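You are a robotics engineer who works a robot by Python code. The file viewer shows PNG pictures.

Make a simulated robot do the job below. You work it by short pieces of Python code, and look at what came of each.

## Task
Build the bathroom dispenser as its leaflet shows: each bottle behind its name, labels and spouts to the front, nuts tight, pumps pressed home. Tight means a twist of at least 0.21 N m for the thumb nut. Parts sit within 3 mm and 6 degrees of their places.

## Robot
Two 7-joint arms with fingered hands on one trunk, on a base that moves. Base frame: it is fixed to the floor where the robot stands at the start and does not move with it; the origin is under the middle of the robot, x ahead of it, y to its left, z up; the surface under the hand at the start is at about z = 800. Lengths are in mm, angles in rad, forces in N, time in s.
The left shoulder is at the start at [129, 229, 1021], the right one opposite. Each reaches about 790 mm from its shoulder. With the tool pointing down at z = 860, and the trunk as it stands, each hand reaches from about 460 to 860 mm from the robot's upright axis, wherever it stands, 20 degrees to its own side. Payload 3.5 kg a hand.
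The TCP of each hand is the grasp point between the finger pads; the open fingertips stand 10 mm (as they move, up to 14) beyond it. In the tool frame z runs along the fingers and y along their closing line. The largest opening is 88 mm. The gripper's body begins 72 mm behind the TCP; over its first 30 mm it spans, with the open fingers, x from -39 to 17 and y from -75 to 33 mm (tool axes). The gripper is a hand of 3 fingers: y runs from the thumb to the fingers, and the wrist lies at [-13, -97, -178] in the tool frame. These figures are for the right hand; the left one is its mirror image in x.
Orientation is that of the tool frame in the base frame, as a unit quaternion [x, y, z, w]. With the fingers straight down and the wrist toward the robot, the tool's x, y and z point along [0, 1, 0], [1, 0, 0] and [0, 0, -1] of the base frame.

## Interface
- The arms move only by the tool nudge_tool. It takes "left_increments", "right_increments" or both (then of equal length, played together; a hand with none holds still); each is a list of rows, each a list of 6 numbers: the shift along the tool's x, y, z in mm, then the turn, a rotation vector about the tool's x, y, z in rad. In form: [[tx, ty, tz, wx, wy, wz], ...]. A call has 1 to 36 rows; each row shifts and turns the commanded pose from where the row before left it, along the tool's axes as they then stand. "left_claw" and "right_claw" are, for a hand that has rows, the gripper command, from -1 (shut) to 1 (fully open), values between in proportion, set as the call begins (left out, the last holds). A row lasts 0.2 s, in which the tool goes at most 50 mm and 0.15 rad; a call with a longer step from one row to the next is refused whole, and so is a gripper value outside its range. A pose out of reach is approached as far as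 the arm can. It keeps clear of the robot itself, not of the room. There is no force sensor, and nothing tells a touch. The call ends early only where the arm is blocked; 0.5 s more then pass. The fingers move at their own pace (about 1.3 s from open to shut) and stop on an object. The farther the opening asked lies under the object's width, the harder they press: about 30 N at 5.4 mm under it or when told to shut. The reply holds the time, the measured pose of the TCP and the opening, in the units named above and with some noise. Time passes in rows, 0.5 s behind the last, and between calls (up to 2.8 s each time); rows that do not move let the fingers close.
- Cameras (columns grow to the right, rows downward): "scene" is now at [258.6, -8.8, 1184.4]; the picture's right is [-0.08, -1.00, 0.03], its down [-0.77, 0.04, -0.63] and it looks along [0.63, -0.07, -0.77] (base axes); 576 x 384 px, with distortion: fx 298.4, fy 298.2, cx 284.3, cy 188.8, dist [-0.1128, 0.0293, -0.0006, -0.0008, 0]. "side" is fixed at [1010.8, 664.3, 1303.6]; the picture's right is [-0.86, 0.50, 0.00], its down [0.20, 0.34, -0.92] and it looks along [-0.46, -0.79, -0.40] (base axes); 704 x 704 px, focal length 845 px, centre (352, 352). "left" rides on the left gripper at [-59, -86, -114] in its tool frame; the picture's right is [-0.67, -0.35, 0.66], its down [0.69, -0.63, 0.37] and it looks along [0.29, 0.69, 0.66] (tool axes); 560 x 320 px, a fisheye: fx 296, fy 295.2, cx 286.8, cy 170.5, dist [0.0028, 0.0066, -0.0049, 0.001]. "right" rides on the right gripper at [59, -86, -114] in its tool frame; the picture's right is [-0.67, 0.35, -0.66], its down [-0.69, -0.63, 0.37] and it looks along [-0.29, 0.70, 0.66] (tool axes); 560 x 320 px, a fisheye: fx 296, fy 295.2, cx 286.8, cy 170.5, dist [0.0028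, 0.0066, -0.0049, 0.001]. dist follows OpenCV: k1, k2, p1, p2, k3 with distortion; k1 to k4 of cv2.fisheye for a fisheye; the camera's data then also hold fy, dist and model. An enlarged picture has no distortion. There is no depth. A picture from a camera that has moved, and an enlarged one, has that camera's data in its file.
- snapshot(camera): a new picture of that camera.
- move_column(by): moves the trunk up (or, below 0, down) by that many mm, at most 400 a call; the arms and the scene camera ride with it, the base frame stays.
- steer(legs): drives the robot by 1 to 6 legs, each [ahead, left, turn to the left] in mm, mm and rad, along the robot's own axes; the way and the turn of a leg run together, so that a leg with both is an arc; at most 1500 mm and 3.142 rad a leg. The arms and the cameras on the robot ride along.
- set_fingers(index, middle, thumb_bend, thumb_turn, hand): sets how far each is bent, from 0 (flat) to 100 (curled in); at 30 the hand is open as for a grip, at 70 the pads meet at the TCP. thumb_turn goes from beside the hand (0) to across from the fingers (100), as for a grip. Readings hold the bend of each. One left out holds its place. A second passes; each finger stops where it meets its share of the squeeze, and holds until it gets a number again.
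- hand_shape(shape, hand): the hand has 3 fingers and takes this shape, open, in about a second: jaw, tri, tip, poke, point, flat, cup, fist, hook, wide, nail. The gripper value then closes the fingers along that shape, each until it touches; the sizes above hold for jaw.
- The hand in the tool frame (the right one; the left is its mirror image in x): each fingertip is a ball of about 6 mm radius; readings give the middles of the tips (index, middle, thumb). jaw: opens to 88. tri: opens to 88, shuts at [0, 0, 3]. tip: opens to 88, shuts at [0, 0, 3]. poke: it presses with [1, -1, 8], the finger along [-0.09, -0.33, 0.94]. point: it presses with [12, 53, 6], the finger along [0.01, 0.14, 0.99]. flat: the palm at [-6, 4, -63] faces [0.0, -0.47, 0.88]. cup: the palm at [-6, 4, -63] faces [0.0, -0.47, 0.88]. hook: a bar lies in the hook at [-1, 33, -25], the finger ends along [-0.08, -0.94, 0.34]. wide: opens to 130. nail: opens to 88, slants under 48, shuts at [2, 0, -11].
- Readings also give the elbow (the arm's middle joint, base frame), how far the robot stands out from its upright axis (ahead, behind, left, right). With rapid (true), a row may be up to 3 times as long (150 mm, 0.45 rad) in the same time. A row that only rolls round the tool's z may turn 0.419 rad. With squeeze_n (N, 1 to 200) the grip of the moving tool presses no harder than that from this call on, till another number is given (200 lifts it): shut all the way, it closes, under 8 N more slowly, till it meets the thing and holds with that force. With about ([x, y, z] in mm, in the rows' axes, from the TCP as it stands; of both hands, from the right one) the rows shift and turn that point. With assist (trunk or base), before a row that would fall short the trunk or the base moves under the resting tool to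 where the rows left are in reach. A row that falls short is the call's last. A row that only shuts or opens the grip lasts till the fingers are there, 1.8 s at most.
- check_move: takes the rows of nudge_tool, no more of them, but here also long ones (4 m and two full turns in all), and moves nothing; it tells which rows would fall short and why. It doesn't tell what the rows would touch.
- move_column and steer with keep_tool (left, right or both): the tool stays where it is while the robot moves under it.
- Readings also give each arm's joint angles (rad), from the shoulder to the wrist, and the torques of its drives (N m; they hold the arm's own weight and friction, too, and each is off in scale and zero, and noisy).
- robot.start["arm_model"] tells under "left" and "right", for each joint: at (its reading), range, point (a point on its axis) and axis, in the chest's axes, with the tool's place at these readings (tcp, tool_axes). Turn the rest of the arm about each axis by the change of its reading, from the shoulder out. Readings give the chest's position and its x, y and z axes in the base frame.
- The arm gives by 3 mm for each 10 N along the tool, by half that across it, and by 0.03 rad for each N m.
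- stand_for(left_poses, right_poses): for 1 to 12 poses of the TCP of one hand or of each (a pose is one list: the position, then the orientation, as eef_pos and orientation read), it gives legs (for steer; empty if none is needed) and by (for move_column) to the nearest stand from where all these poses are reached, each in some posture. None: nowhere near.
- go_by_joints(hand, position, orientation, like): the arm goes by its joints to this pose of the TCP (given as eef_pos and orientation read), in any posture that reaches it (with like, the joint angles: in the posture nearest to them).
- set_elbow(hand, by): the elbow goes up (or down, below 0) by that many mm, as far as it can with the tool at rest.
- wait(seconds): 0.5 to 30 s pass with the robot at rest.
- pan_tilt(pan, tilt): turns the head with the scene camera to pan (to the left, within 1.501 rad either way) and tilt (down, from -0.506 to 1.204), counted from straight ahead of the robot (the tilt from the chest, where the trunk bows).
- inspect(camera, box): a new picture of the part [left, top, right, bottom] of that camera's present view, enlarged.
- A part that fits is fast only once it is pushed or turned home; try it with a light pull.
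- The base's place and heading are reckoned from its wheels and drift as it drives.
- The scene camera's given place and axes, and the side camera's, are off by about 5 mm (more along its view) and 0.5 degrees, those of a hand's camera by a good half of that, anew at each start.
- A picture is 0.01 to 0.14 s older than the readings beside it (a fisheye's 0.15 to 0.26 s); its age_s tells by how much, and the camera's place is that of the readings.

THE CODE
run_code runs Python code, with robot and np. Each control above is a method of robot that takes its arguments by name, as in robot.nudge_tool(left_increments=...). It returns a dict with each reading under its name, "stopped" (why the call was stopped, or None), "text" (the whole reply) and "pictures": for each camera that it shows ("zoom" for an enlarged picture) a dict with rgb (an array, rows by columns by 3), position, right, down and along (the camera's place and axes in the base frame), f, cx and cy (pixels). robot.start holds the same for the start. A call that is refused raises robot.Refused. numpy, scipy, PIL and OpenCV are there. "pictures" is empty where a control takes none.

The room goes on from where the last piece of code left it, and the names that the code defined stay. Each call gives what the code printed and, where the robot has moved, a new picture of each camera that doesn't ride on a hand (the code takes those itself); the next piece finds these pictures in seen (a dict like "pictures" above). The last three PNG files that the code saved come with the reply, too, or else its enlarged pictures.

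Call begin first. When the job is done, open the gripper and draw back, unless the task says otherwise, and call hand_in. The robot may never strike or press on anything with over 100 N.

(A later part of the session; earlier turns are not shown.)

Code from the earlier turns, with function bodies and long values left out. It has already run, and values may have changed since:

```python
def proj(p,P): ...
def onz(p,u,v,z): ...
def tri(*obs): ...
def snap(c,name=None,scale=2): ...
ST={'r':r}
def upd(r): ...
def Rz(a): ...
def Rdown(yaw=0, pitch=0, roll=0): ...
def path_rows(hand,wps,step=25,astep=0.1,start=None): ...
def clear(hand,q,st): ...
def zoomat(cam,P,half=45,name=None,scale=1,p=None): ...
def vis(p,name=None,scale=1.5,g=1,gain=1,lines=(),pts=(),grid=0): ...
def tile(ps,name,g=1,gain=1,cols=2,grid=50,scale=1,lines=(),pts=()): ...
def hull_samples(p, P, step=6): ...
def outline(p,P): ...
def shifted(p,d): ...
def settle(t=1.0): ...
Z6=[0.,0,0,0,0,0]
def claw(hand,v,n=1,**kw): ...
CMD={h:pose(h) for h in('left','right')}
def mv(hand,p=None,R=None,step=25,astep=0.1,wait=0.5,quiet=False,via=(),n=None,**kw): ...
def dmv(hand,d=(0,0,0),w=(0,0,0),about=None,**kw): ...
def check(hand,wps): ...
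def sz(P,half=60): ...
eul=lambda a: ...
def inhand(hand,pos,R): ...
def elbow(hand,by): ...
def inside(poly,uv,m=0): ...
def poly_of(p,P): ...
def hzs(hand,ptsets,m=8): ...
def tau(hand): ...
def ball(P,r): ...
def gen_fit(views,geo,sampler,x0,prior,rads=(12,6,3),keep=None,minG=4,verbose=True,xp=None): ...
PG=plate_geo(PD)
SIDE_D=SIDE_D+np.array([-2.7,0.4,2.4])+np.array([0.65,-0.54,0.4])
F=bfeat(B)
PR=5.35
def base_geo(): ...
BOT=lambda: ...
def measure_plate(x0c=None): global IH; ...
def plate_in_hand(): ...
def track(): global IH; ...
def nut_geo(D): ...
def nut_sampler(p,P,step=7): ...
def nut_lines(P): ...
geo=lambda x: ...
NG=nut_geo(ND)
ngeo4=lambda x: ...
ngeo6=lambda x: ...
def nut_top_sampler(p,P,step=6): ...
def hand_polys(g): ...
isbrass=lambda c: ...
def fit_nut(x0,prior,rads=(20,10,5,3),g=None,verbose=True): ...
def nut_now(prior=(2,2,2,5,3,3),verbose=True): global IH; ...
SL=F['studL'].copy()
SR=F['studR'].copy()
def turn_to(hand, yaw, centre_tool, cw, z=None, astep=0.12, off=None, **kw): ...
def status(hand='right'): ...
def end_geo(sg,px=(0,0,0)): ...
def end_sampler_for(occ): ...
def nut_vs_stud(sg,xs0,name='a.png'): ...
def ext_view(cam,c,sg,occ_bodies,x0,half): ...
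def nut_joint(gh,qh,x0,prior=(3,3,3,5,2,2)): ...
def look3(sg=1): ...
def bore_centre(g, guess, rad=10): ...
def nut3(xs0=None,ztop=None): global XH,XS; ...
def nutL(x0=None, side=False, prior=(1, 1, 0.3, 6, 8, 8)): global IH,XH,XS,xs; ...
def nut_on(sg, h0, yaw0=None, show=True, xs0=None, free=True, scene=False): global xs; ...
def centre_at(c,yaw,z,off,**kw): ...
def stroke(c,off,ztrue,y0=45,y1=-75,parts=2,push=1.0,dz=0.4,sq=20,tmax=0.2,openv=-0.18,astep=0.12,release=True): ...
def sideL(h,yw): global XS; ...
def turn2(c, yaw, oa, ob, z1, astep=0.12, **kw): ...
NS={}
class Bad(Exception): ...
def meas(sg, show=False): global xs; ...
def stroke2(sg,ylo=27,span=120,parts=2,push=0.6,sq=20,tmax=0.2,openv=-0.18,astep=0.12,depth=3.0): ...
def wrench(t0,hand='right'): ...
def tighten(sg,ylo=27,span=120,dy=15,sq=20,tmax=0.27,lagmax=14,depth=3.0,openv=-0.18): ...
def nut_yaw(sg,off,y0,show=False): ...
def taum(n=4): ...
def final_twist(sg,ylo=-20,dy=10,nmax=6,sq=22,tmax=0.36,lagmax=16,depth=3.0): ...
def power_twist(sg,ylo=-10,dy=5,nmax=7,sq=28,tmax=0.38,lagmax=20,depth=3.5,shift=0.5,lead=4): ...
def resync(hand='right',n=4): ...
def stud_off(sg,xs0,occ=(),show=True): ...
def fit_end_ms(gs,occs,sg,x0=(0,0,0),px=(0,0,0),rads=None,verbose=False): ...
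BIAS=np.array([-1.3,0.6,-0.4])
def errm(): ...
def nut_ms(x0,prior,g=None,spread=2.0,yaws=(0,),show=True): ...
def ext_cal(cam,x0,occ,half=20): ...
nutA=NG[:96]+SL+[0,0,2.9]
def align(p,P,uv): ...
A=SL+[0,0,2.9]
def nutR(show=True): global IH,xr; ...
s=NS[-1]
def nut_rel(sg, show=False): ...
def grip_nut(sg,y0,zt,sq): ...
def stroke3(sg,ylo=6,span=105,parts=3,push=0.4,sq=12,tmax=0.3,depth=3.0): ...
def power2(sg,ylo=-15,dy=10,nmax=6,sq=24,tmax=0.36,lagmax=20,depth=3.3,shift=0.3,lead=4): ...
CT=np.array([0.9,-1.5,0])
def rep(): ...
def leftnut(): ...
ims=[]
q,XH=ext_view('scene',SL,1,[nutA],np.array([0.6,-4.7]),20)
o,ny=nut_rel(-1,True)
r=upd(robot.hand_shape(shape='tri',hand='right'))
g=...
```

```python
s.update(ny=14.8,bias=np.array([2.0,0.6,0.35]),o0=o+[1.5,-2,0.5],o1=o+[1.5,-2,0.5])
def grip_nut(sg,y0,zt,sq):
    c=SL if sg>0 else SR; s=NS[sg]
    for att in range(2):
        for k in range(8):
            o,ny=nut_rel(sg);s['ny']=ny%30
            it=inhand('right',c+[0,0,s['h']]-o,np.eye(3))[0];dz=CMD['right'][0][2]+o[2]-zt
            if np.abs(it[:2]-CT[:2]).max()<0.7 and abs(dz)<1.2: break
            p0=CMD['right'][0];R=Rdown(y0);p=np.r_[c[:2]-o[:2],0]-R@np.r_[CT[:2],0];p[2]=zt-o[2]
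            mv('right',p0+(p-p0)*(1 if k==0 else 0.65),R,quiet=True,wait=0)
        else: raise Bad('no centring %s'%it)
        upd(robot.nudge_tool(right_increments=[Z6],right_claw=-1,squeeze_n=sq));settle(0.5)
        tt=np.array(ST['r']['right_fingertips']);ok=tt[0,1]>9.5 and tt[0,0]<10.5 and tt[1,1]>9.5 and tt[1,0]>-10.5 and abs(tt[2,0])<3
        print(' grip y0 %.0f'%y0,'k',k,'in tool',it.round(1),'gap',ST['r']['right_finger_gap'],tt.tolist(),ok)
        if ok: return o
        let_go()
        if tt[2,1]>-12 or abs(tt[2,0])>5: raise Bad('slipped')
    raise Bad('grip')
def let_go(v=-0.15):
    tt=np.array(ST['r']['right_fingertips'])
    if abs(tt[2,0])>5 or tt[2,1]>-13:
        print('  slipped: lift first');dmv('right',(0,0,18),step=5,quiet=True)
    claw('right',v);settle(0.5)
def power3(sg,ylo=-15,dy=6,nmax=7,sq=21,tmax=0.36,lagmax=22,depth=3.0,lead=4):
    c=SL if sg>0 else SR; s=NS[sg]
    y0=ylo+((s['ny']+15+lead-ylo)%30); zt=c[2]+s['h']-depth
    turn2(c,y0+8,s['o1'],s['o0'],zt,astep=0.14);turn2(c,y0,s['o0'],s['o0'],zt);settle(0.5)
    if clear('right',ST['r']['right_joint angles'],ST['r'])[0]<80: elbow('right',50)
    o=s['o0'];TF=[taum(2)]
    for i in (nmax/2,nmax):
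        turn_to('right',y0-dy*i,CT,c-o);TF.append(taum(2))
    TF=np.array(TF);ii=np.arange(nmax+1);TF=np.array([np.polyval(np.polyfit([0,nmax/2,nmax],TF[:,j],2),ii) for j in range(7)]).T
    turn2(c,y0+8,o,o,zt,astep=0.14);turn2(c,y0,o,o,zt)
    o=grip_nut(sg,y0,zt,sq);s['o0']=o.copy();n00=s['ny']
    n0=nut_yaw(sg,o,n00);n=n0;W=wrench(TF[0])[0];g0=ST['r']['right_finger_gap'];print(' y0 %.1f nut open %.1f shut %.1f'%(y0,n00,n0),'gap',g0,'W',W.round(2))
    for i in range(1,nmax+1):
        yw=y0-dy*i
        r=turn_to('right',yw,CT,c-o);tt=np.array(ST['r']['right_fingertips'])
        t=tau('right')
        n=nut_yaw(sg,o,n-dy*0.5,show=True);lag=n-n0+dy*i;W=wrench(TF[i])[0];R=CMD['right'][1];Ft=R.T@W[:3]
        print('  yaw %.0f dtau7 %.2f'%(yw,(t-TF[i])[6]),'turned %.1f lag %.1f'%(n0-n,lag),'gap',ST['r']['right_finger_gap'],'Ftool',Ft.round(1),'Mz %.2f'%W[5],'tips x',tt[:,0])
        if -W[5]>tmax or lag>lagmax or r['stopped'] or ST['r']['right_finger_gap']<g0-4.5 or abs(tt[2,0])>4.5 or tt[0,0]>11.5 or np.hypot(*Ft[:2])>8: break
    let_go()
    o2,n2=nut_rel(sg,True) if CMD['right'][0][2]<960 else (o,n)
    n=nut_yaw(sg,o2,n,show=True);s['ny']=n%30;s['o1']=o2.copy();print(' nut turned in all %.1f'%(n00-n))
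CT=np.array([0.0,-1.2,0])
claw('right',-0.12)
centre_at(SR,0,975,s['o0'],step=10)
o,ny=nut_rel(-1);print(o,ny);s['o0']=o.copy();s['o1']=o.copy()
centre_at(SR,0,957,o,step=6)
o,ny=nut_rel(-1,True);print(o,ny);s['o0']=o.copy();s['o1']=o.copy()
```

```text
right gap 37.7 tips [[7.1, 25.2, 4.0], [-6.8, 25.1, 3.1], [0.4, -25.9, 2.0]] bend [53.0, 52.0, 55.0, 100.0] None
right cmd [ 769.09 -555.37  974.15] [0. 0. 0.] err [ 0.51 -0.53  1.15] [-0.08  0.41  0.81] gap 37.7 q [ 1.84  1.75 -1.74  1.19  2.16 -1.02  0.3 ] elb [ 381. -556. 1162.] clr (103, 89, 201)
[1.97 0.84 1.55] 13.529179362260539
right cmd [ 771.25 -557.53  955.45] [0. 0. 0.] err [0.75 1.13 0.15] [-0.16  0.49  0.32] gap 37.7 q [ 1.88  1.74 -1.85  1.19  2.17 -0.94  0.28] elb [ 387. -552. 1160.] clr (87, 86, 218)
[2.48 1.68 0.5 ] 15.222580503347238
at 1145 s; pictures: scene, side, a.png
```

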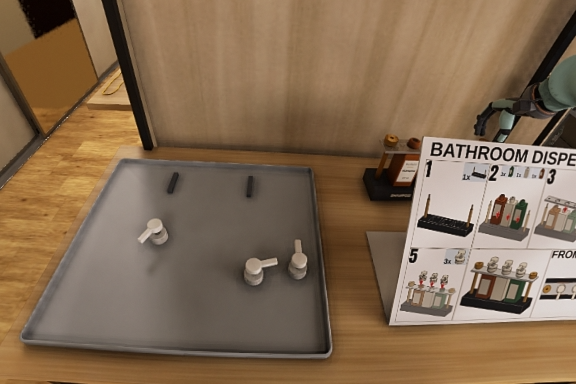

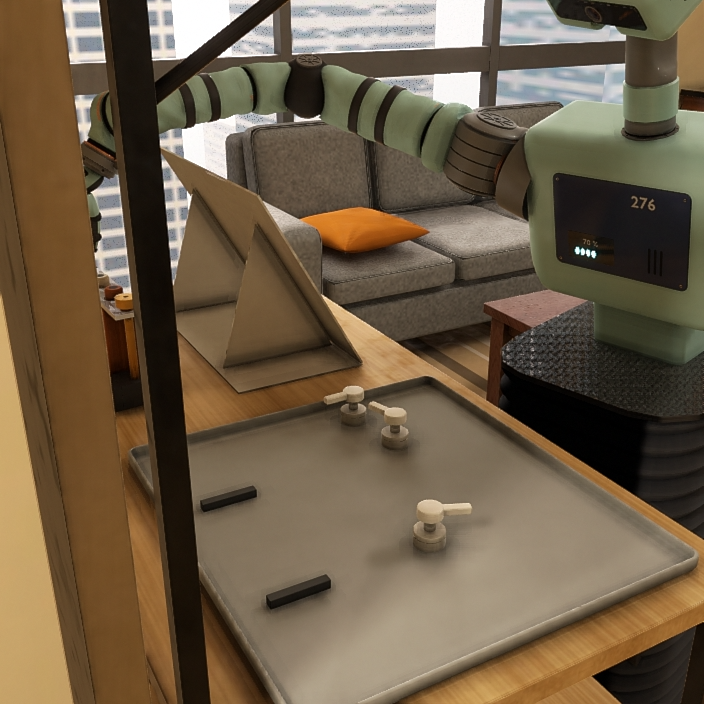

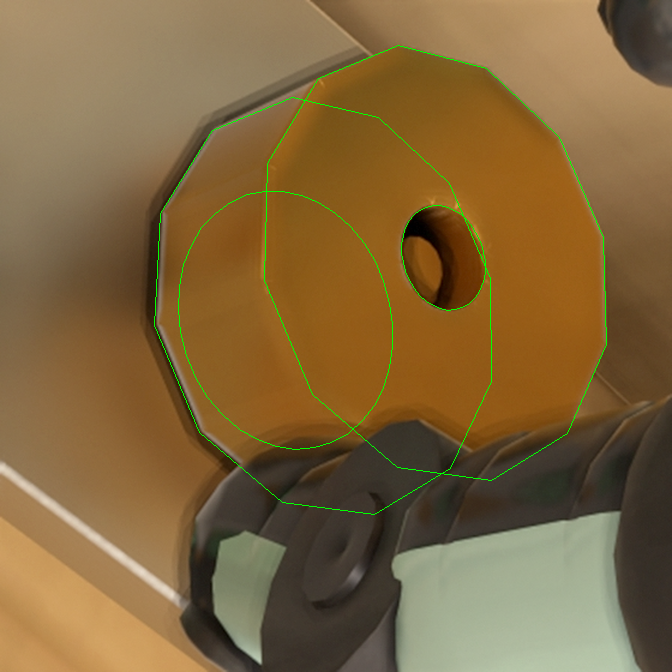

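```python
s['ny']=15.0
power3(-1,ylo=-15,dy=6,nmax=8,sq=21,lagmax=24,lead=4)
```

```text
elbow [ 393. -540. 1187.] q [ 2.2   1.67 -2.38  1.14  2.46 -0.79 -0.01] err [0.56 0.19 3.41] clr (85, 79, 219) None
 grip y0 4 k 2 in tool [ 0.5 -0.7 -3.4] gap 18.6 [[7.8, 14.8, 3.2], [-7.6, 12.5, 3.0], [0.0, -18.0, 2.2]] True
 y0 4.0 nut open 15.2 shut 15.3 gap 18.6 W [-1.29 -0.51  4.36  0.07 -0.09  0.05]
  yaw -2 dtau7 0.13 turned 0.3 lag 5.7 gap 18.2 Ftool [ 1.2 -0.  -4.4] Mz -0.06 tips x [ 7.1 -7.6 -2. ]
  yaw -8 dtau7 0.13 turned 0.5 lag 11.5 gap 16.1 Ftool [ 1.6  0.3 -3.4] Mz 0.01 tips x [ 7.1 -7.6 -3.7]
  yaw -14 dtau7 0.20 turned 2.0 lag 16.0 gap 15.8 Ftool [ 1.3 -1.6 -1.9] Mz -0.17 tips x [ 6.8 -8.  -4.5]
  yaw -20 dtau7 0.27 turned 1.6 lag 22.4 gap 15.8 Ftool [ 1.5 -0.8 -2.1] Mz -0.22 tips x [ 6.8 -6.7 -4.8]
right gap 38.6 tips [[8.1, 24.5, 2.5], [-6.5, 25.6, 2.9], [0.0, -25.4, 1.8]] bend [53.0, 53.0, 52.0, 100.0] None
 nut turned in all -1.7
at 1167 s; pictures: scene, side, a.png
```

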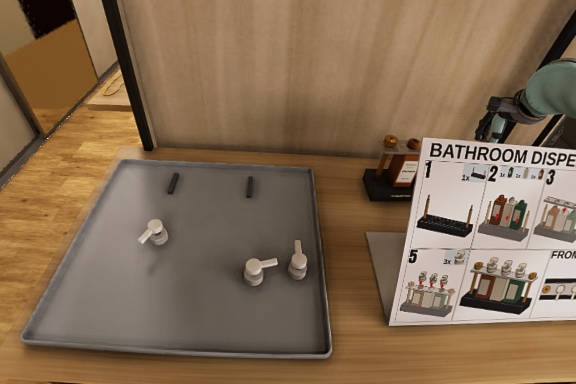

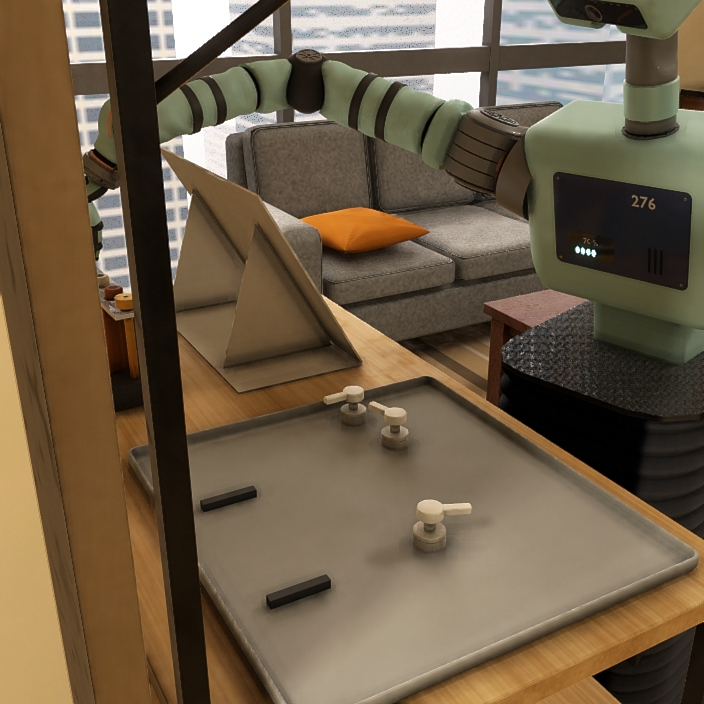

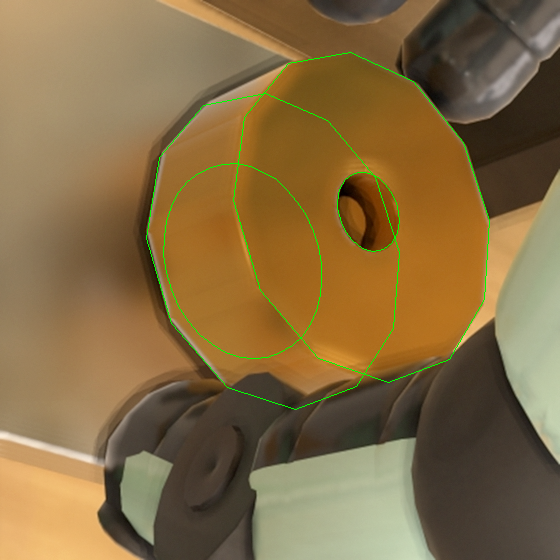

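```python
def power4(sg,ylo=-15,dy=6,nmax=7,sq=21,tmax=0.36,lagmax=22,depth=3.0,lead=4,shift=0.6,smax=3.2):
    c=SL if sg>0 else SR; s=NS[sg]
    y0=ylo+((s['ny']+15+lead-ylo)%30); zt=c[2]+s['h']-depth
    turn2(c,y0+8,s['o1'],s['o0'],zt,astep=0.14);turn2(c,y0,s['o0'],s['o0'],zt);settle(0.5)
    if clear('right',ST['r']['right_joint angles'],ST['r'])[0]<80: elbow('right',50)
    o=s['o0'];TF=[taum(2)]
    for i in (nmax/2,nmax):
        turn_to('right',y0-dy*i,CT,c-o);TF.append(taum(2))
    TF=np.array(TF);ii=np.arange(nmax+1);TF=np.array([np.polyval(np.polyfit([0,nmax/2,nmax],TF[:,j],2),ii) for j in range(7)]).T
    turn2(c,y0+8,o,o,zt,astep=0.14);turn2(c,y0,o,o,zt)
    o=grip_nut(sg,y0,zt,sq);n00=s['ny'];s['o0']=o.copy()
    p0,R0=CMD['right'];cw=p0+R0@CT
    n0=nut_yaw(sg,o,n00);n=n0;W=wrench(TF[0])[0];g0=ST['r']['right_finger_gap'];print(' y0 %.1f nut open %.1f shut %.1f'%(y0,n00,n0),'gap',g0,'W',W.round(2))
    for i in range(1,nmax+1):
        yw=y0-dy*i;sh=min(shift*i,smax)
        r=turn_to('right',yw,CT+[sh,0,0],cw);tt=np.array(ST['r']['right_fingertips'])
        t=tau('right')
        n=nut_yaw(sg,o,n-dy*0.3,show=True);lag=n-n0+dy*i;W,J7=wrench(TF[i]);R=CMD['right'][1];Ft=R.T@W[:3]
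        print('  yaw %.0f dtau7 %.2f'%(yw,(t-TF[i])[6]),'turned %.1f lag %.1f'%(n0-n,lag),'gap',ST['r']['right_finger_gap'],'Ftool',Ft.round(1),'Mz %.2f direct %.2f'%(W[5],((t-TF[i])[6]-J7[:3]@W[:3])/J7[5]),'tips x',tt[:,0])
        if -W[5]>tmax or lag>lagmax or r['stopped'] or ST['r']['right_finger_gap']<g0-5 or tt[2,0]>3 or tt[2,0]<-6.5 or tt[0,0]>11.5 or np.hypot(*Ft[:2])>9: break
    tt=np.array(ST['r']['right_fingertips'])
    if abs(tt[2,0])<7 and tt[2,1]<-13 and tt[2,0]<4: claw('right',-0.15);settle(0.5)
    else: let_go()
    o2,n2=nut_rel(sg,True) if CMD['right'][0][2]<960 else (o,n)
    n=nut_yaw(sg,o2,n,show=True);s['ny']=n%30;s['o1']=o2.copy();print(' nut turned in all %.1f'%(n00-n),n2%30)
CT=np.array([0.4,-1.2,0]);s['ny']=15.5
power4(-1,ylo=-15,dy=6,nmax=8,sq=23,lagmax=31,lead=4)
```

```text
elbow [ 397. -534. 1187.] q [ 2.27  1.65 -2.49  1.13  2.53 -0.78 -0.06] err [ 0.09 -1.44 -0.49] clr (86, 80, 217) None
 grip y0 4 k 1 in tool [-0.1 -1.8 -3.2] gap 19.2 [[6.8, 13.6, 3.9], [-6.8, 14.0, 2.9], [0.8, -18.1, 2.1]] True
 y0 4.5 nut open 15.0 shut 15.0 gap 19.2 W [-3.87 -1.09  3.78  0.07 -0.08  0.05]
  yaw -2 dtau7 -0.03 turned 2.9 lag 3.1 gap 18.1 Ftool [-2.7 -1.9 -5.5] Mz 0.01 direct -0.03 tips x [ 6.8 -6.8 -1.9]
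  yaw -8 dtau7 -0.01 turned 0.4 lag 11.6 gap 17.9 Ftool [-3.1 -4.3 -5.7] Mz -0.03 direct -0.10 tips x [ 8.4 -8.3 -3. ]
  yaw -14 dtau7 0.08 turned 0.6 lag 17.4 gap 15.8 Ftool [-4.3 -1.1 -5. ] Mz -0.18 direct -0.22 tips x [ 9.2 -8.5 -4.3]
  yaw -20 dtau7 0.05 turned 2.0 lag 22.0 gap 15.7 Ftool [-5.2 -3.8 -4. ] Mz -0.18 direct -0.26 tips x [ 6.6 -7.9 -4.3]
  yaw -26 dtau7 0.17 turned 3.7 lag 26.3 gap 15.7 Ftool [-4.8 -5.6 -1.6] Mz -0.40 direct -0.45 tips x [ 6.2 -7.9 -5.7]
right gap 38.1 tips [[6.9, 25.0, 2.9], [-6.6, 24.1, 3.1], [-1.1, -25.9, 1.9]] bend [52.0, 53.0, 51.0, 100.0] None
 nut turned in all 1.1 14.189704934000464
at 1188 s; pictures: scene, side, a.png
```

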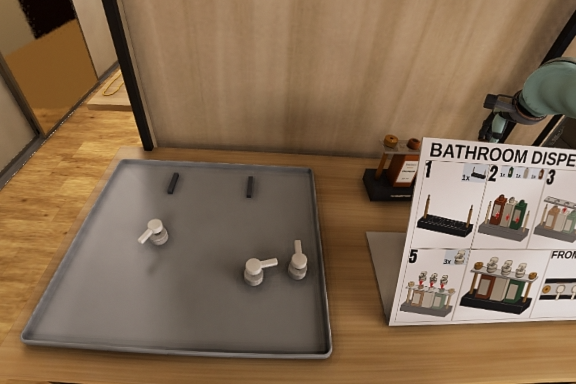

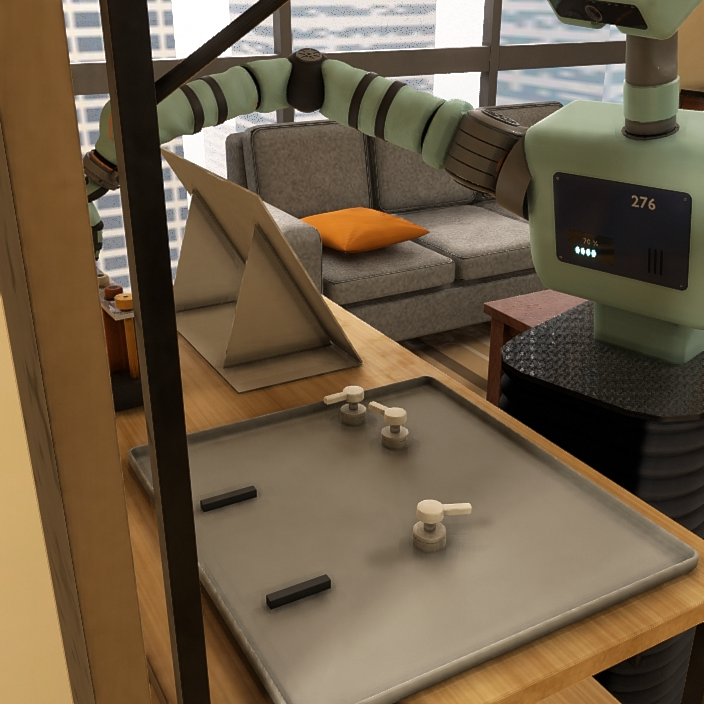

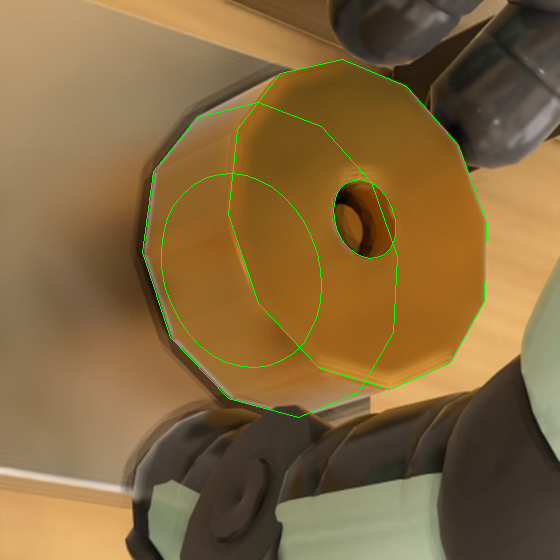

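```python
dmv('right',(0,0,55),step=15,quiet=True)
mv('right',[765,-440,1010],Rdown(0));resync()
s_=snap('scene')
PU=[onz(s_,*uv,830) for uv in [(155,232),(255,272),(298,262)]];print(PU)
tile([zoomat('scene',P,45) for P in PU]+[sz(P,45) for P in PU],'a.png',cols=3,grid=50,scale=0.9)
r=robot.inspect(camera='scene',box=[385,235,565,330]);g=r['pictures']['zoom'];vis(g,'b.png',2.5)
```

```text
right cmd [ 765. -440. 1010.] [0. 0. 0.] err [ 1.3 -2.1  2.8] [0.16 0.49 0.32] gap 37.9 q [ 2.21  1.69 -1.97  1.46  1.96 -1.12  0.77] elb [ 392. -541. 1193.] clr (138, 108, 165)
resync [ 1.3 -2.2  2.8] [0.16 0.49 0.32]
[array([597.4 , 110.95, 830.  ]), array([522.06, -72.14, 830.  ]), array([ 542.1 , -144.25,  830.  ])]
at 1194 s; pictures: scene, side, a.png, b.png
```

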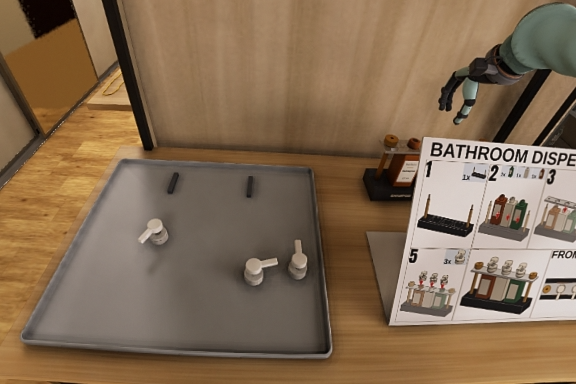

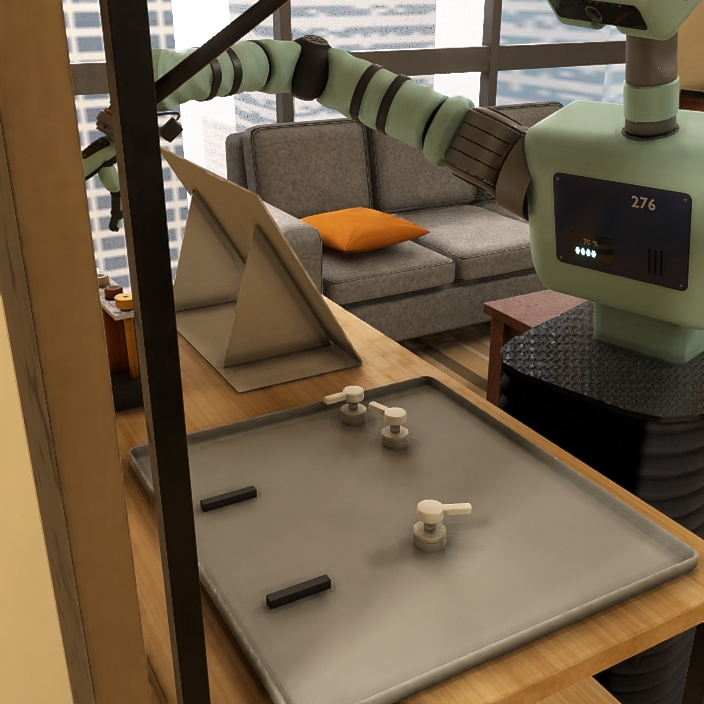

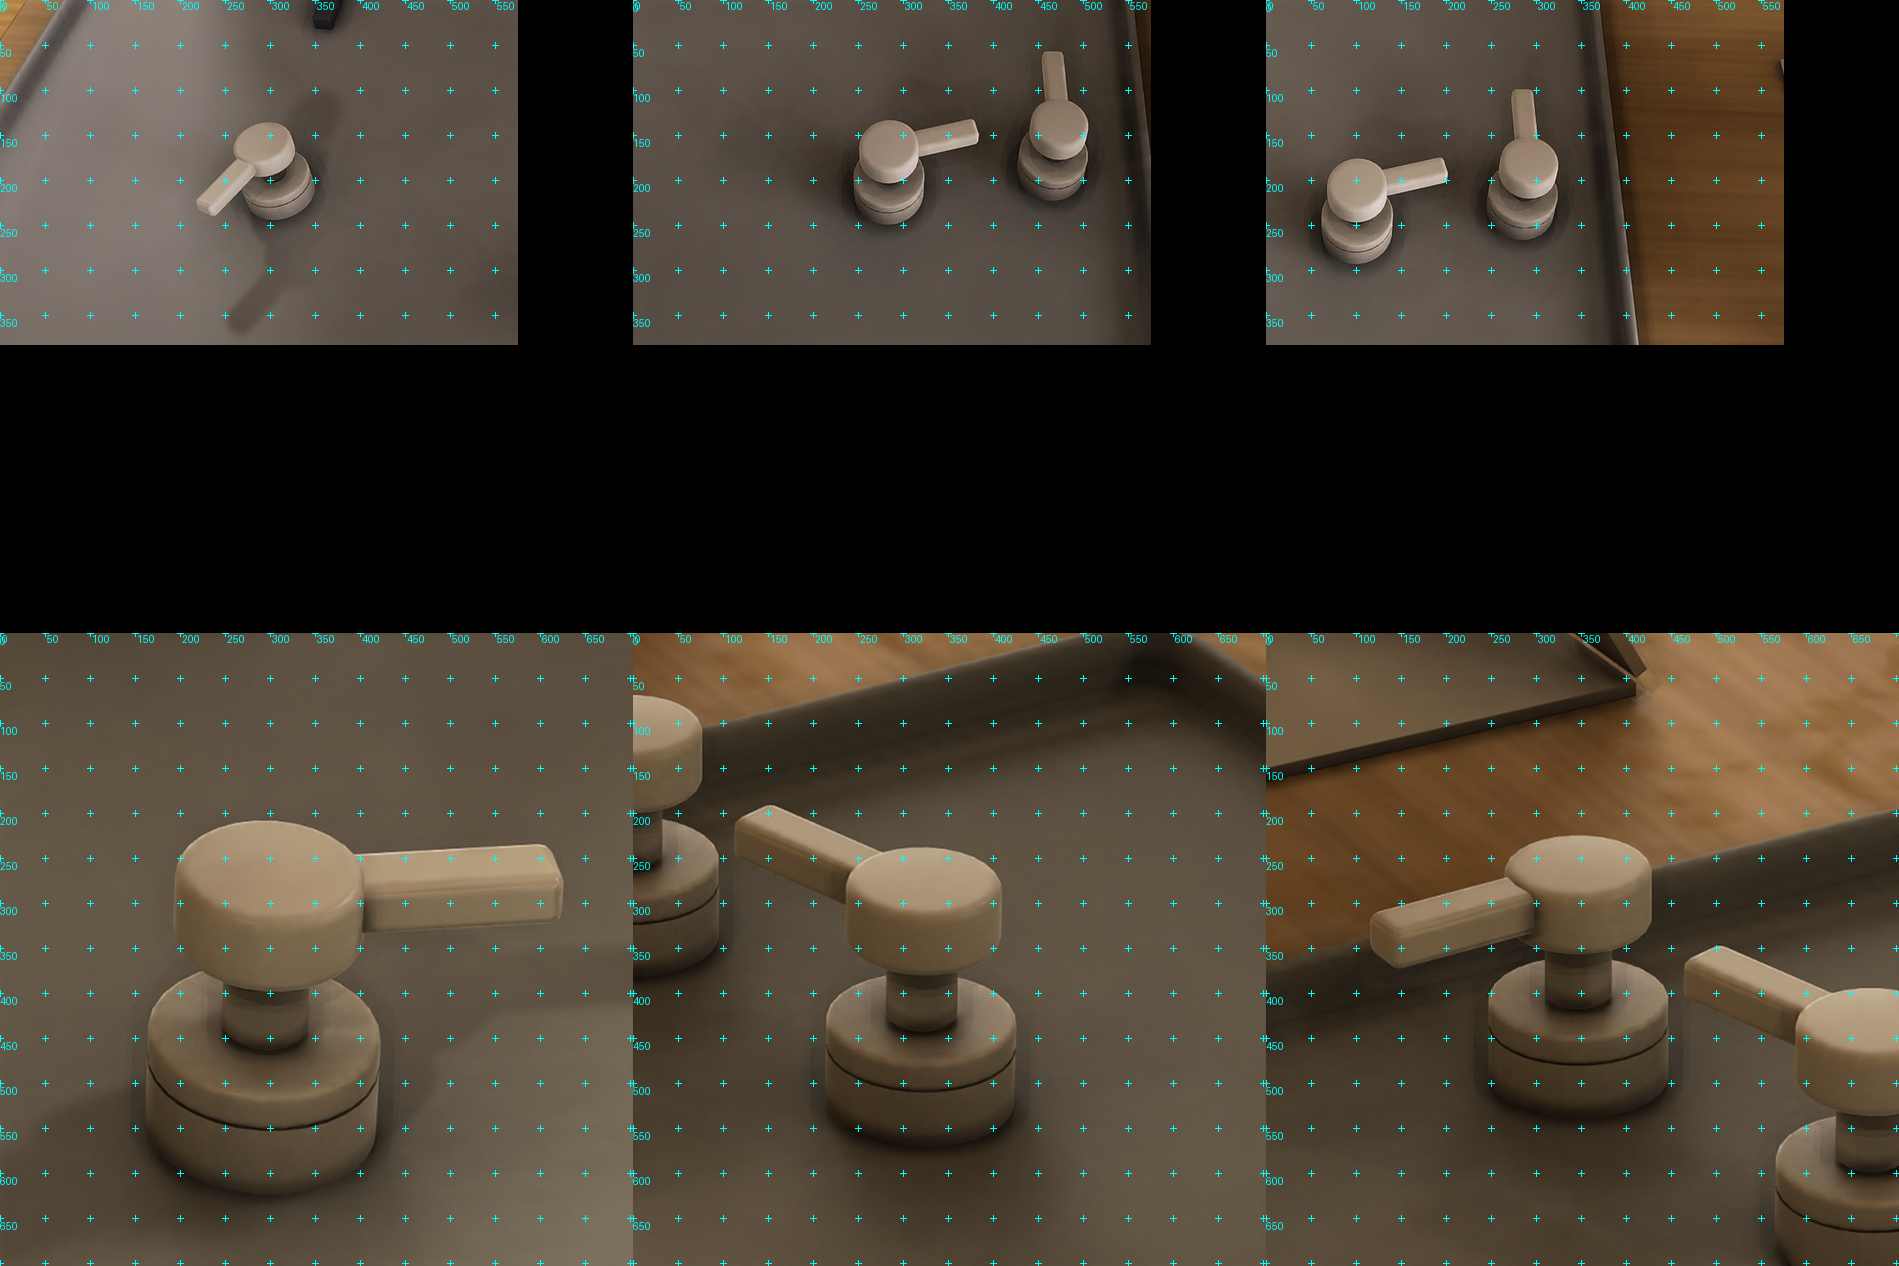

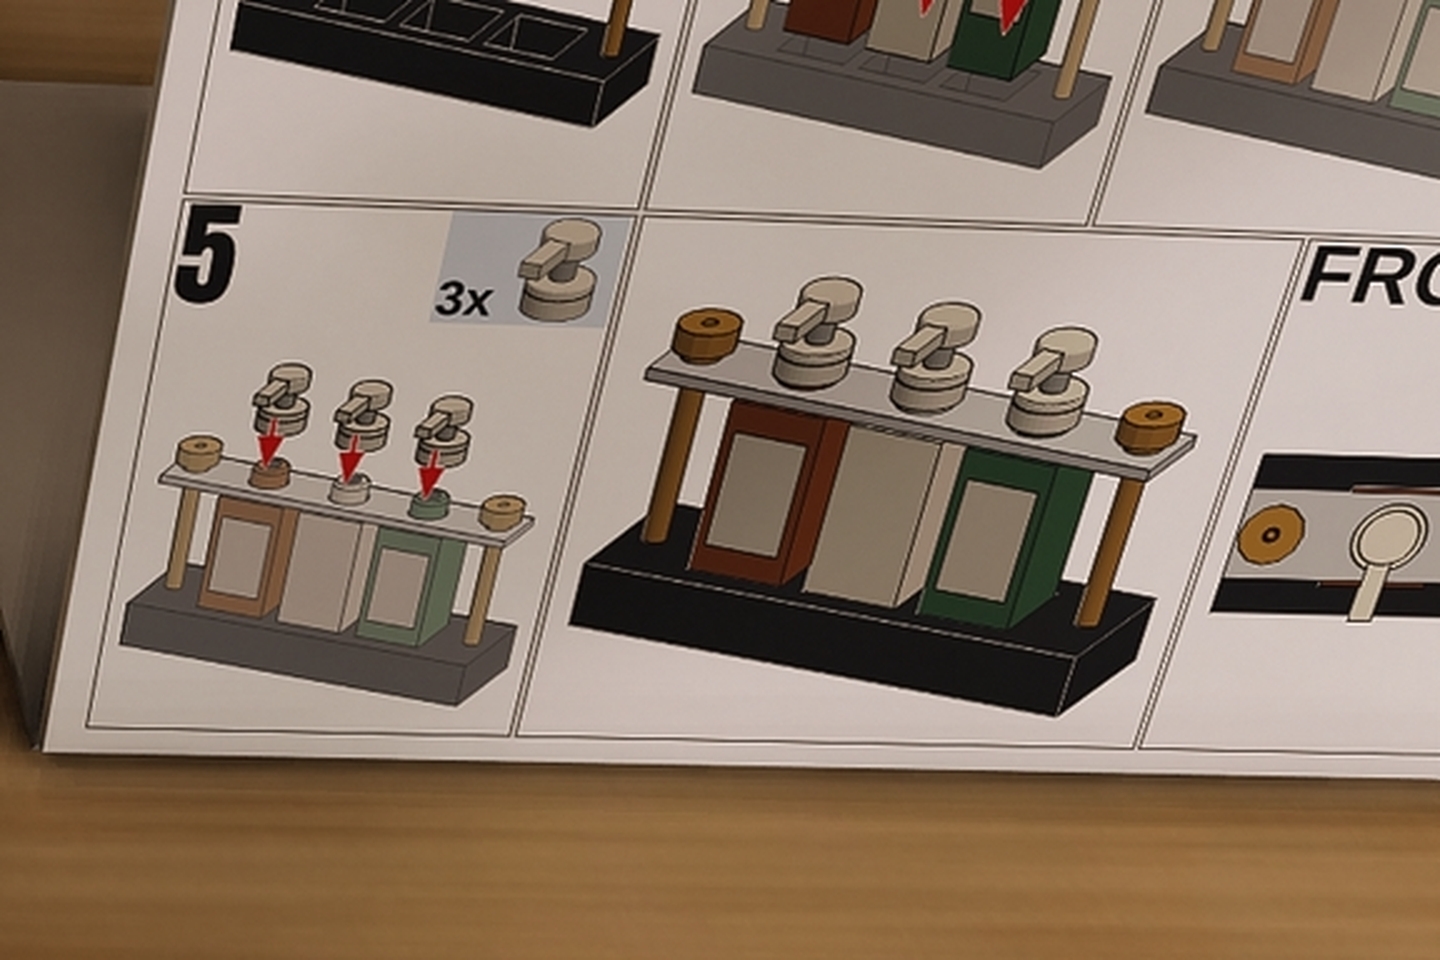

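```python
GS=[zoomat('scene',P,40) for P in PU];GD=[sz(P,45) for P in PU]
G0=[zoomat('scene',P,45) for P in PU]
k=1/0.9
tops=[((264*k,145*k),(268*k,(866-633.6)*k)),(((889-633.6)*k,147*k),((924-633.6)*k,(876-633.6)*k)),(((1528-1267.2)*k,165*k),((1578-1267.2)*k,(862-633.6)*k))]
tips=[((204*k,202*k),(550*k,(862-633.6)*k)),(((976-633.6)*k,129*k),((753-633.6)*k,(813-633.6)*k)),(((1521-1267.2)*k,91*k),((1385-1267.2)*k,(921-633.6)*k))]
PP=[]
for i in range(3):
    a,e=tri((G0[i],*tops[i][0]),(GD[i],*tops[i][1]));b,e2=tri((G0[i],*tips[i][0]),(GD[i],*tips[i][1]))
    yaw=np.degrees(np.arctan2(*(b-a)[1::-1]));print(a,e,b,e2,np.hypot(*(b-a)[:2]),yaw);PP.append(np.r_[a[:2],803.3,yaw])
```

```text
[603.97 108.66 844.32] [1.3, 1.3] [570.29 126.41 844.24] [0.5, 0.5] 38.06881619552085 152.2081024975552
[527.17 -70.76 845.71] [1.9, 1.9] [ 537.74 -108.49  843.65] [1.7, 1.7] 39.17829488206766 -74.34928868080989
[ 539.7  -145.7   845.16] [2.9, 2.9] [ 579.39 -144.69  844.19] [2.4, 2.4] 39.707402226154336 1.4498952896201749
at 1194 s; pictures: 2444_zoom.png, 2446_zoom.png, 2448_zoom.png
```

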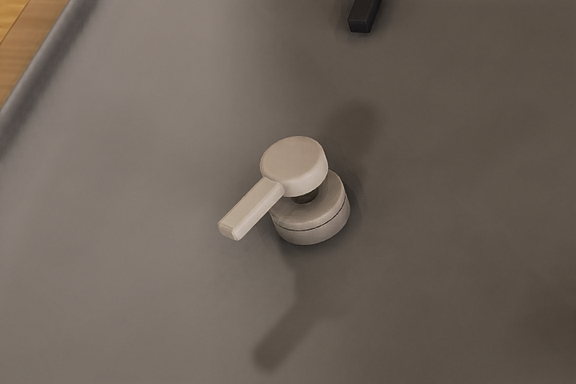

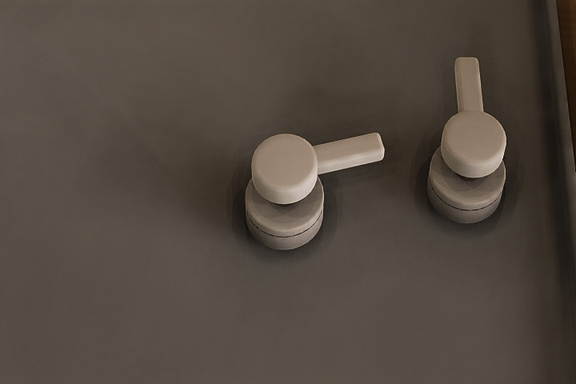

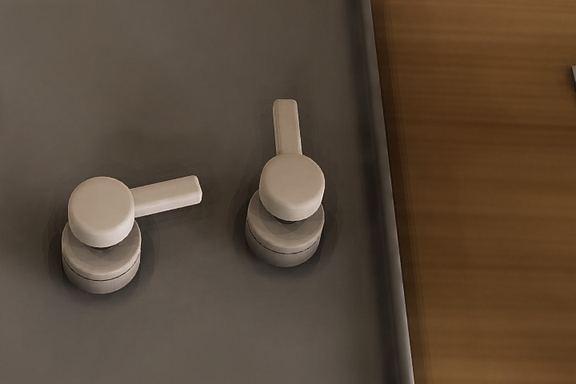

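```python
def rcyl(r,z0,z1,f=1.0,n=48,fb=None):
    fb=f if fb is None else fb;k=1-np.sqrt(.5)
    L=[(r-fb,z0),(r-k*fb,z0+k*fb),(r,z0+fb),(r,z1-f),(r-k*f,z1-k*f),(r-f,z1)]
    a=np.linspace(0,2*np.pi,n,endpoint=False)
    return np.concatenate([np.c_[q*np.cos(a),q*np.sin(a),np.full(n,z)] for q,z in L])
def rbox(x0,x1,w,z0,z1,f=0.8):
    P=[]
    for x,sx in((x0,1),(x1,-1)):
        for y,sy in((-w/2,1),(w/2,-1)):
            for z,sz_ in((z0,1),(z1,-1)):
                c=np.array([x+sx*f,y+sy*f,z+sz_*f]);s_=-np.array([sx,sy,sz_])
                for d in [(1,0,0),(0,1,0),(0,0,1),(.71,.71,0),(.71,0,.71),(0,.71,.71),(.58,.58,.58)]: P.append(c+f*s_*np.array(d))
    return np.array(P)
def pump_parts(d):
    rc,hc,zh0,zh1,rh,L,w,zs0,zs1=d
    return [rcyl(rc,0,hc,1.0,fb=0.6),rcyl(rh,zh0,zh1,1.5),rbox(rh-2,L,w,zs0,zs1)]
def pump_world(parts,x):
    R=Rz(x[3]) if len(x)==4 else eul(x[3:6])
    return [P@R.T+x[:3] for P in parts]
def pump_sampler(parts,occs=None):
    idx=np.cumsum([0]+[len(P) for P in parts])
    def smp(p,P):
        bs=[P[idx[i]:idx[i+1]] for i in range(3)];po=[poly_of(p,b) for b in bs];out=[]
        oc=(occs or {}).get(id(p['rgb']),[])
        for i in range(3):
            for a,b,t,uv,n in hull_samples(p,bs[i],5):
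                if i==0 and (inside(po[1],uv,4) or inside(po[2],uv,4)): continue
                if i==1 and inside(po[2],uv,4): continue
                if i==2 and inside(po[1],uv,4): continue
                if any(inside(o,uv,3) for o in oc): continue
                out.append((a+idx[i],b+idx[i],t,uv,n))
        return out
    return smp
D0=np.array([15.5,15.5,29.5,41.5,12.5,39,9,32,39.5])
pp=pump_parts(D0);res=[]
for i in range(3):
    geo=lambda x:np.concatenate(pump_world(pump_parts(x[3:]),np.r_[x[0],x[1],803.3,x[2]]))
    x=gen_fit([(GD[i],None)],geo,pump_sampler(pp),np.r_[PP[i][:2],PP[i][3],D0],[2,2,2]+[2]*9,rads=(30,20,10,5,3),minG=1.5)
    res.append(x)
    bs=pump_world(pump_parts(x[3:]),np.r_[x[0],x[1],803.3,x[2]])
    vis(GD[i],'abc'[i]+'.png',1,0.8,1.3,lines=[outline(GD[i],b) for b in bs])
```

```text
fit [605.83 109.81 155.56  16.09  16.29  30.63  42.17  13.05  39.92   9.54  34.36  40.98] 
  sd [0.03 0.04 0.21 0.02 0.07 0.06 0.05 0.04 0.05 0.26 0.12 0.11] n [350] inl 339 med 0.26
fit [528.3  -71.87 -74.77  16.04  16.51  30.65  42.43  12.93  39.69   9.31  33.96  41.25] 
  sd [0.06 0.09 0.3  0.03 0.08 0.09 0.07 0.05 0.17 0.16 0.12 0.14] n [269] inl 256 med 0.2
fit [ 540.89 -148.07    0.94   16.07   16.42   30.49   42.35   12.96   39.77    9.76   33.73   41.09] 
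  sd [0.06 0.1  0.35 0.03 0.09 0.08 0.07 0.04 0.12 0.22 0.14 0.12] n [266] inl 254 med 0.15
at 1194 s; pictures: a.png, b.png, c.png
```

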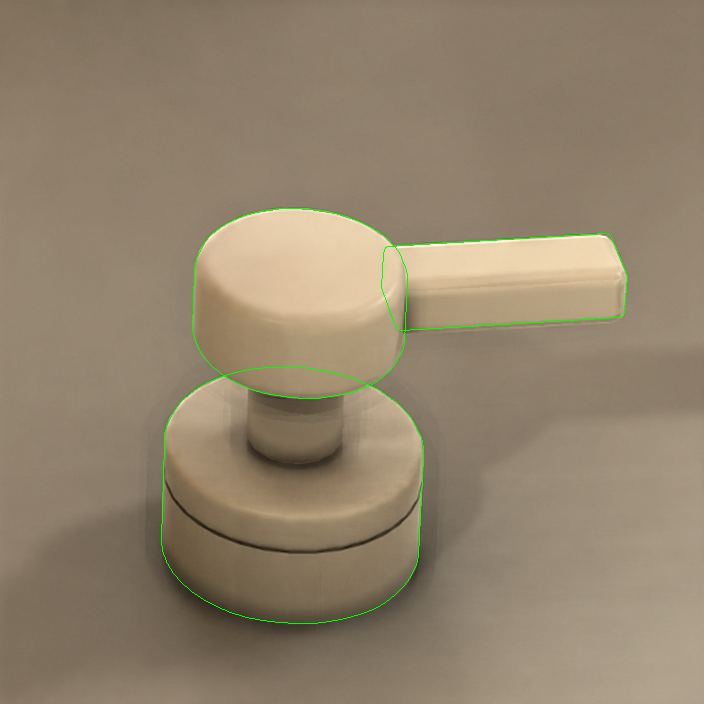

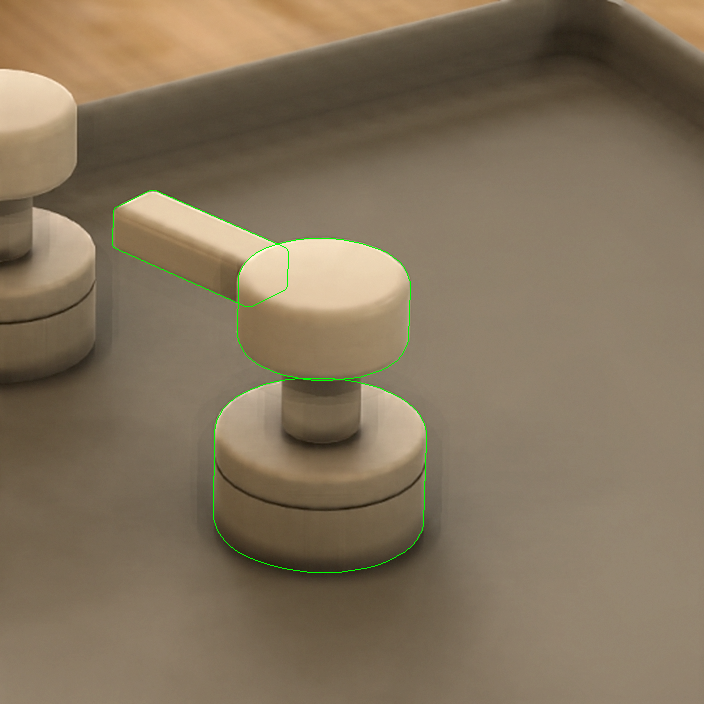

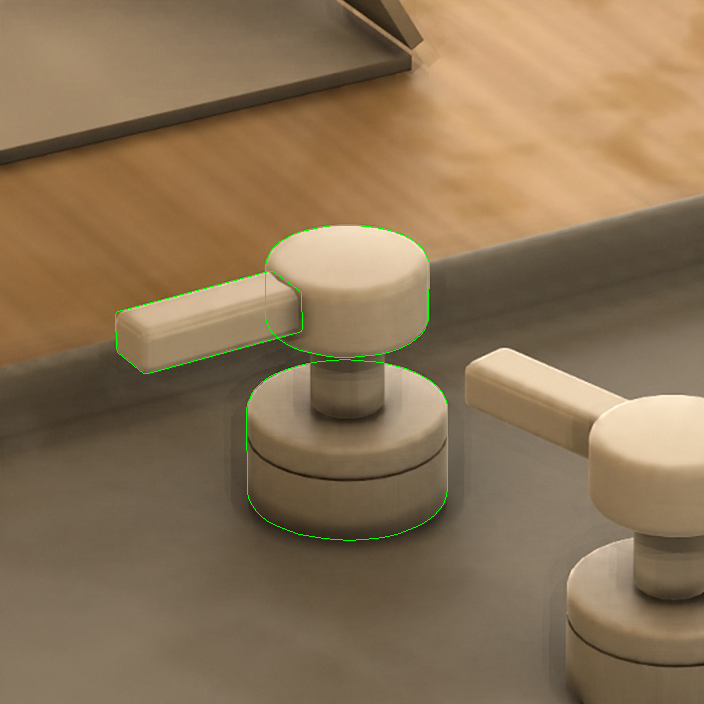

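```python
PD=np.mean([r[3:] for r in res],0);PARTS=pump_parts(PD);PALL=np.concatenate(PARTS);print(PD)
PT=[np.r_[r[0],r[1],803.3,r[2]] for r in res]
via=[([750,-300,1020],Rdown(20)),([660,-130,1020],Rdown(20))]
def reach(P,yaws,z):
    for yw in yaws:
        print(P[:2].round(),yw,end=' : ');t=robot.check_move(right_increments=path_rows('right',via+[([P[0],P[1],930],Rdown(20)),([P[0],P[1],930],Rdown((20+yw)/2)),([P[0],P[1],930],Rdown(yw)),([P[0],P[1],z],Rdown(yw))],step=300,astep=0.6,start=CMD['right']));print(t['text'].split('\n')[0][:150])
reach(PT[0],(25,),842);reach(PT[1],(40,),842);reach(PT[2],(-60,-70,-80,-90,75),842)
for k,yws in (('p1',(50,60)),('p2',(50,-62)),('p3',(-62,))):
    for yw in yws:
        P=F[k];print(k,P.round(1),yw,end=' : ');check('right',[([P[0],P[1],1010],Rdown(yw/2)),([P[0],P[1],1010],Rdown(yw)),([P[0],P[1],968],Rdown(yw))])
print(PG[:8],PR)
```

```text
[16.07 16.41 30.59 42.32 12.98 39.79  9.54 34.02 41.11]
[606. 110.] 25 : every row is in reach
[528. -72.] 40 : every row is in reach
[ 541. -148.] -60 : right hand would fall short: row 8 (row 8: joint 3, 7 at its end (1 is at the shoulder); short by 12.0 mm and 0.017 rad; another posture of the arm re
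[ 541. -148.] -70 : right hand would fall short: row 8 (row 8: joint 3, 7 at its end (1 is at the shoulder); short by 33.0 mm and 0.017 rad; another posture of the arm re
[ 541. -148.] -80 : right hand would fall short: row 7, 8 (row 7: joint 3, 7 at its end (1 is at the shoulder); short by 2.0 mm and 0.052 rad; another posture of the arm 
[ 541. -148.] -90 : right hand would fall short: row 7, 8 (row 7: joint 3, 7 at its end (1 is at the shoulder); short by 1.0 mm and 0.227 rad; another posture of the arm 
[ 541. -148.] 75 : every row is in reach
p1 [ 762.  -388.8  835.9] 50 : every row is in reach
p1 [ 762.  -388.8  835.9] 60 : every row is in reach
p2 [ 765.5 -446.8  835.9] 50 : every row is in reach
p2 [ 765.5 -446.8  835.9] -62 : every row is in reach
p3 [ 768.9 -504.8  835.9] -62 : every row is in reach
[[ -21.  -125.1    0. ]
 [ -21.  -125.1   -5.7]
 [ -21.   125.1    0. ]
 [ -21.   125.1   -5.7]
 [  21.  -125.1    0. ]
 [  21.  -125.1   -5.7]
 [  21.   125.1    0. ]
 [  21.   125.1   -5.7]] 5.35
at 1194 s; pictures: scene, side
```

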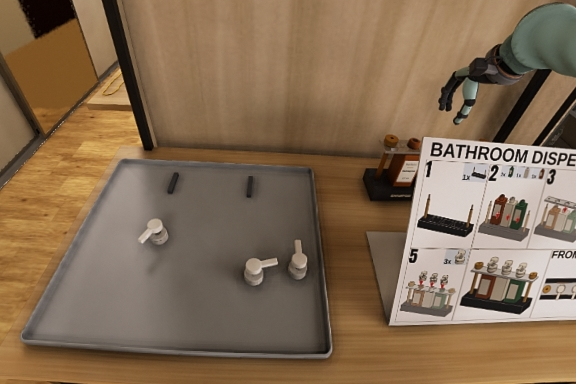

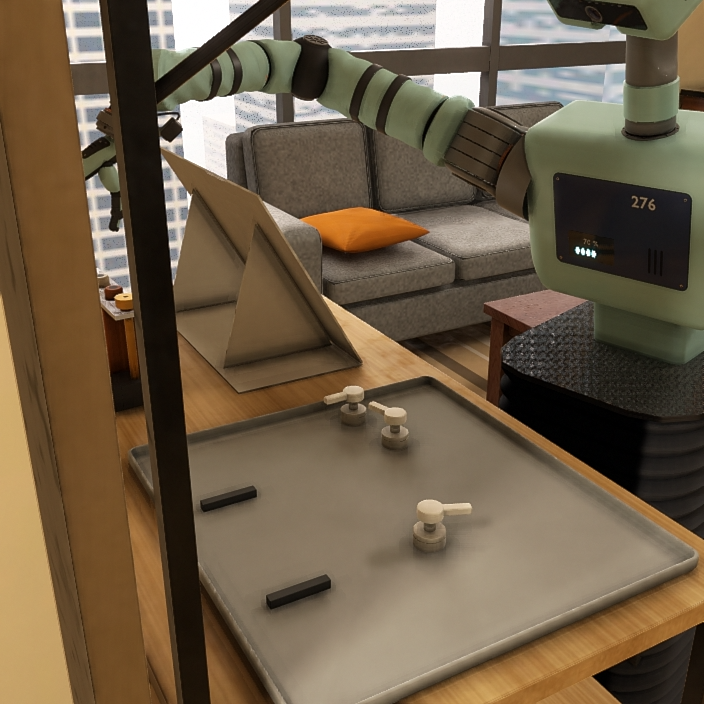

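```python
NK0=[np.r_[F[k][:2],944.5] for k in ('p1','p2','p3')]
feats=[SL+[0,0,2.8]]+NK0+[SR+[0,0,2.8]]
VW=[]
for p,yw in [([765,-470,1010],-62),([765,-447,1010],-5),([762,-410,1010],48)]:
    mv('right',p,Rdown(yw),wait=1)
    e=np.mean([(settle(0.5),errm())[1] for _ in range(3)],0)
    p0=snap('right');vis_=[f for f in feats]
    gs=[]
    for f in feats:
        uv=proj(p0,f)
        if 25<uv[0]<535 and 25<uv[1]<295: gs.append(shifted(hzs('right',[ball(f-[0,0,6]-e,20)],4)[0],e))
        else: gs.append(None)
    VW.append(gs);print(e,[g is not None for g in gs])
ims=[g for gs in VW for g in gs if g is not None]
tile(ims,'a.png',cols=5,grid=0,scale=0.66,g=0.8,gain=1.2,pts=feats)
```

```text
right cmd [ 765. -470. 1010.] [-62.   0.   0.] err [-1.1  1.7 -3.5] [0.08 0.14 0.6 ] gap 37.9 q [ 2.29  1.45 -2.16  1.35  1.94 -1.7   2.12] elb [ 433. -487. 1217.] clr (145, 186, 160)
[-1.1  1.7 -3.5] [False, False, True, True, True]
right cmd [ 765. -447. 1010.] [-5.  0.  0.] err [-2.3  2.6 -3.2] [-0.31  0.34  0.54] gap 37.9 q [ 2.16  1.7  -1.92  1.5   1.88 -1.16  0.93] elb [ 387. -540. 1186.] clr (131, 105, 170)
[-2.3  2.6 -3.2] [True, True, True, True, False]
right cmd [ 762. -410. 1010.] [48.  0.  0.] err [-0.9  2.4 -1.9] [-0.09  0.4   0.42] gap 37.9 q [ 1.93  1.6  -1.71  1.19  2.67 -1.27 -0.37] elb [ 416. -522. 1175.] clr (130, 90, 170)
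[-0.9   2.33 -1.83] [True, True, False, False, False]
at 1209 s; pictures: scene, side, a.png
```

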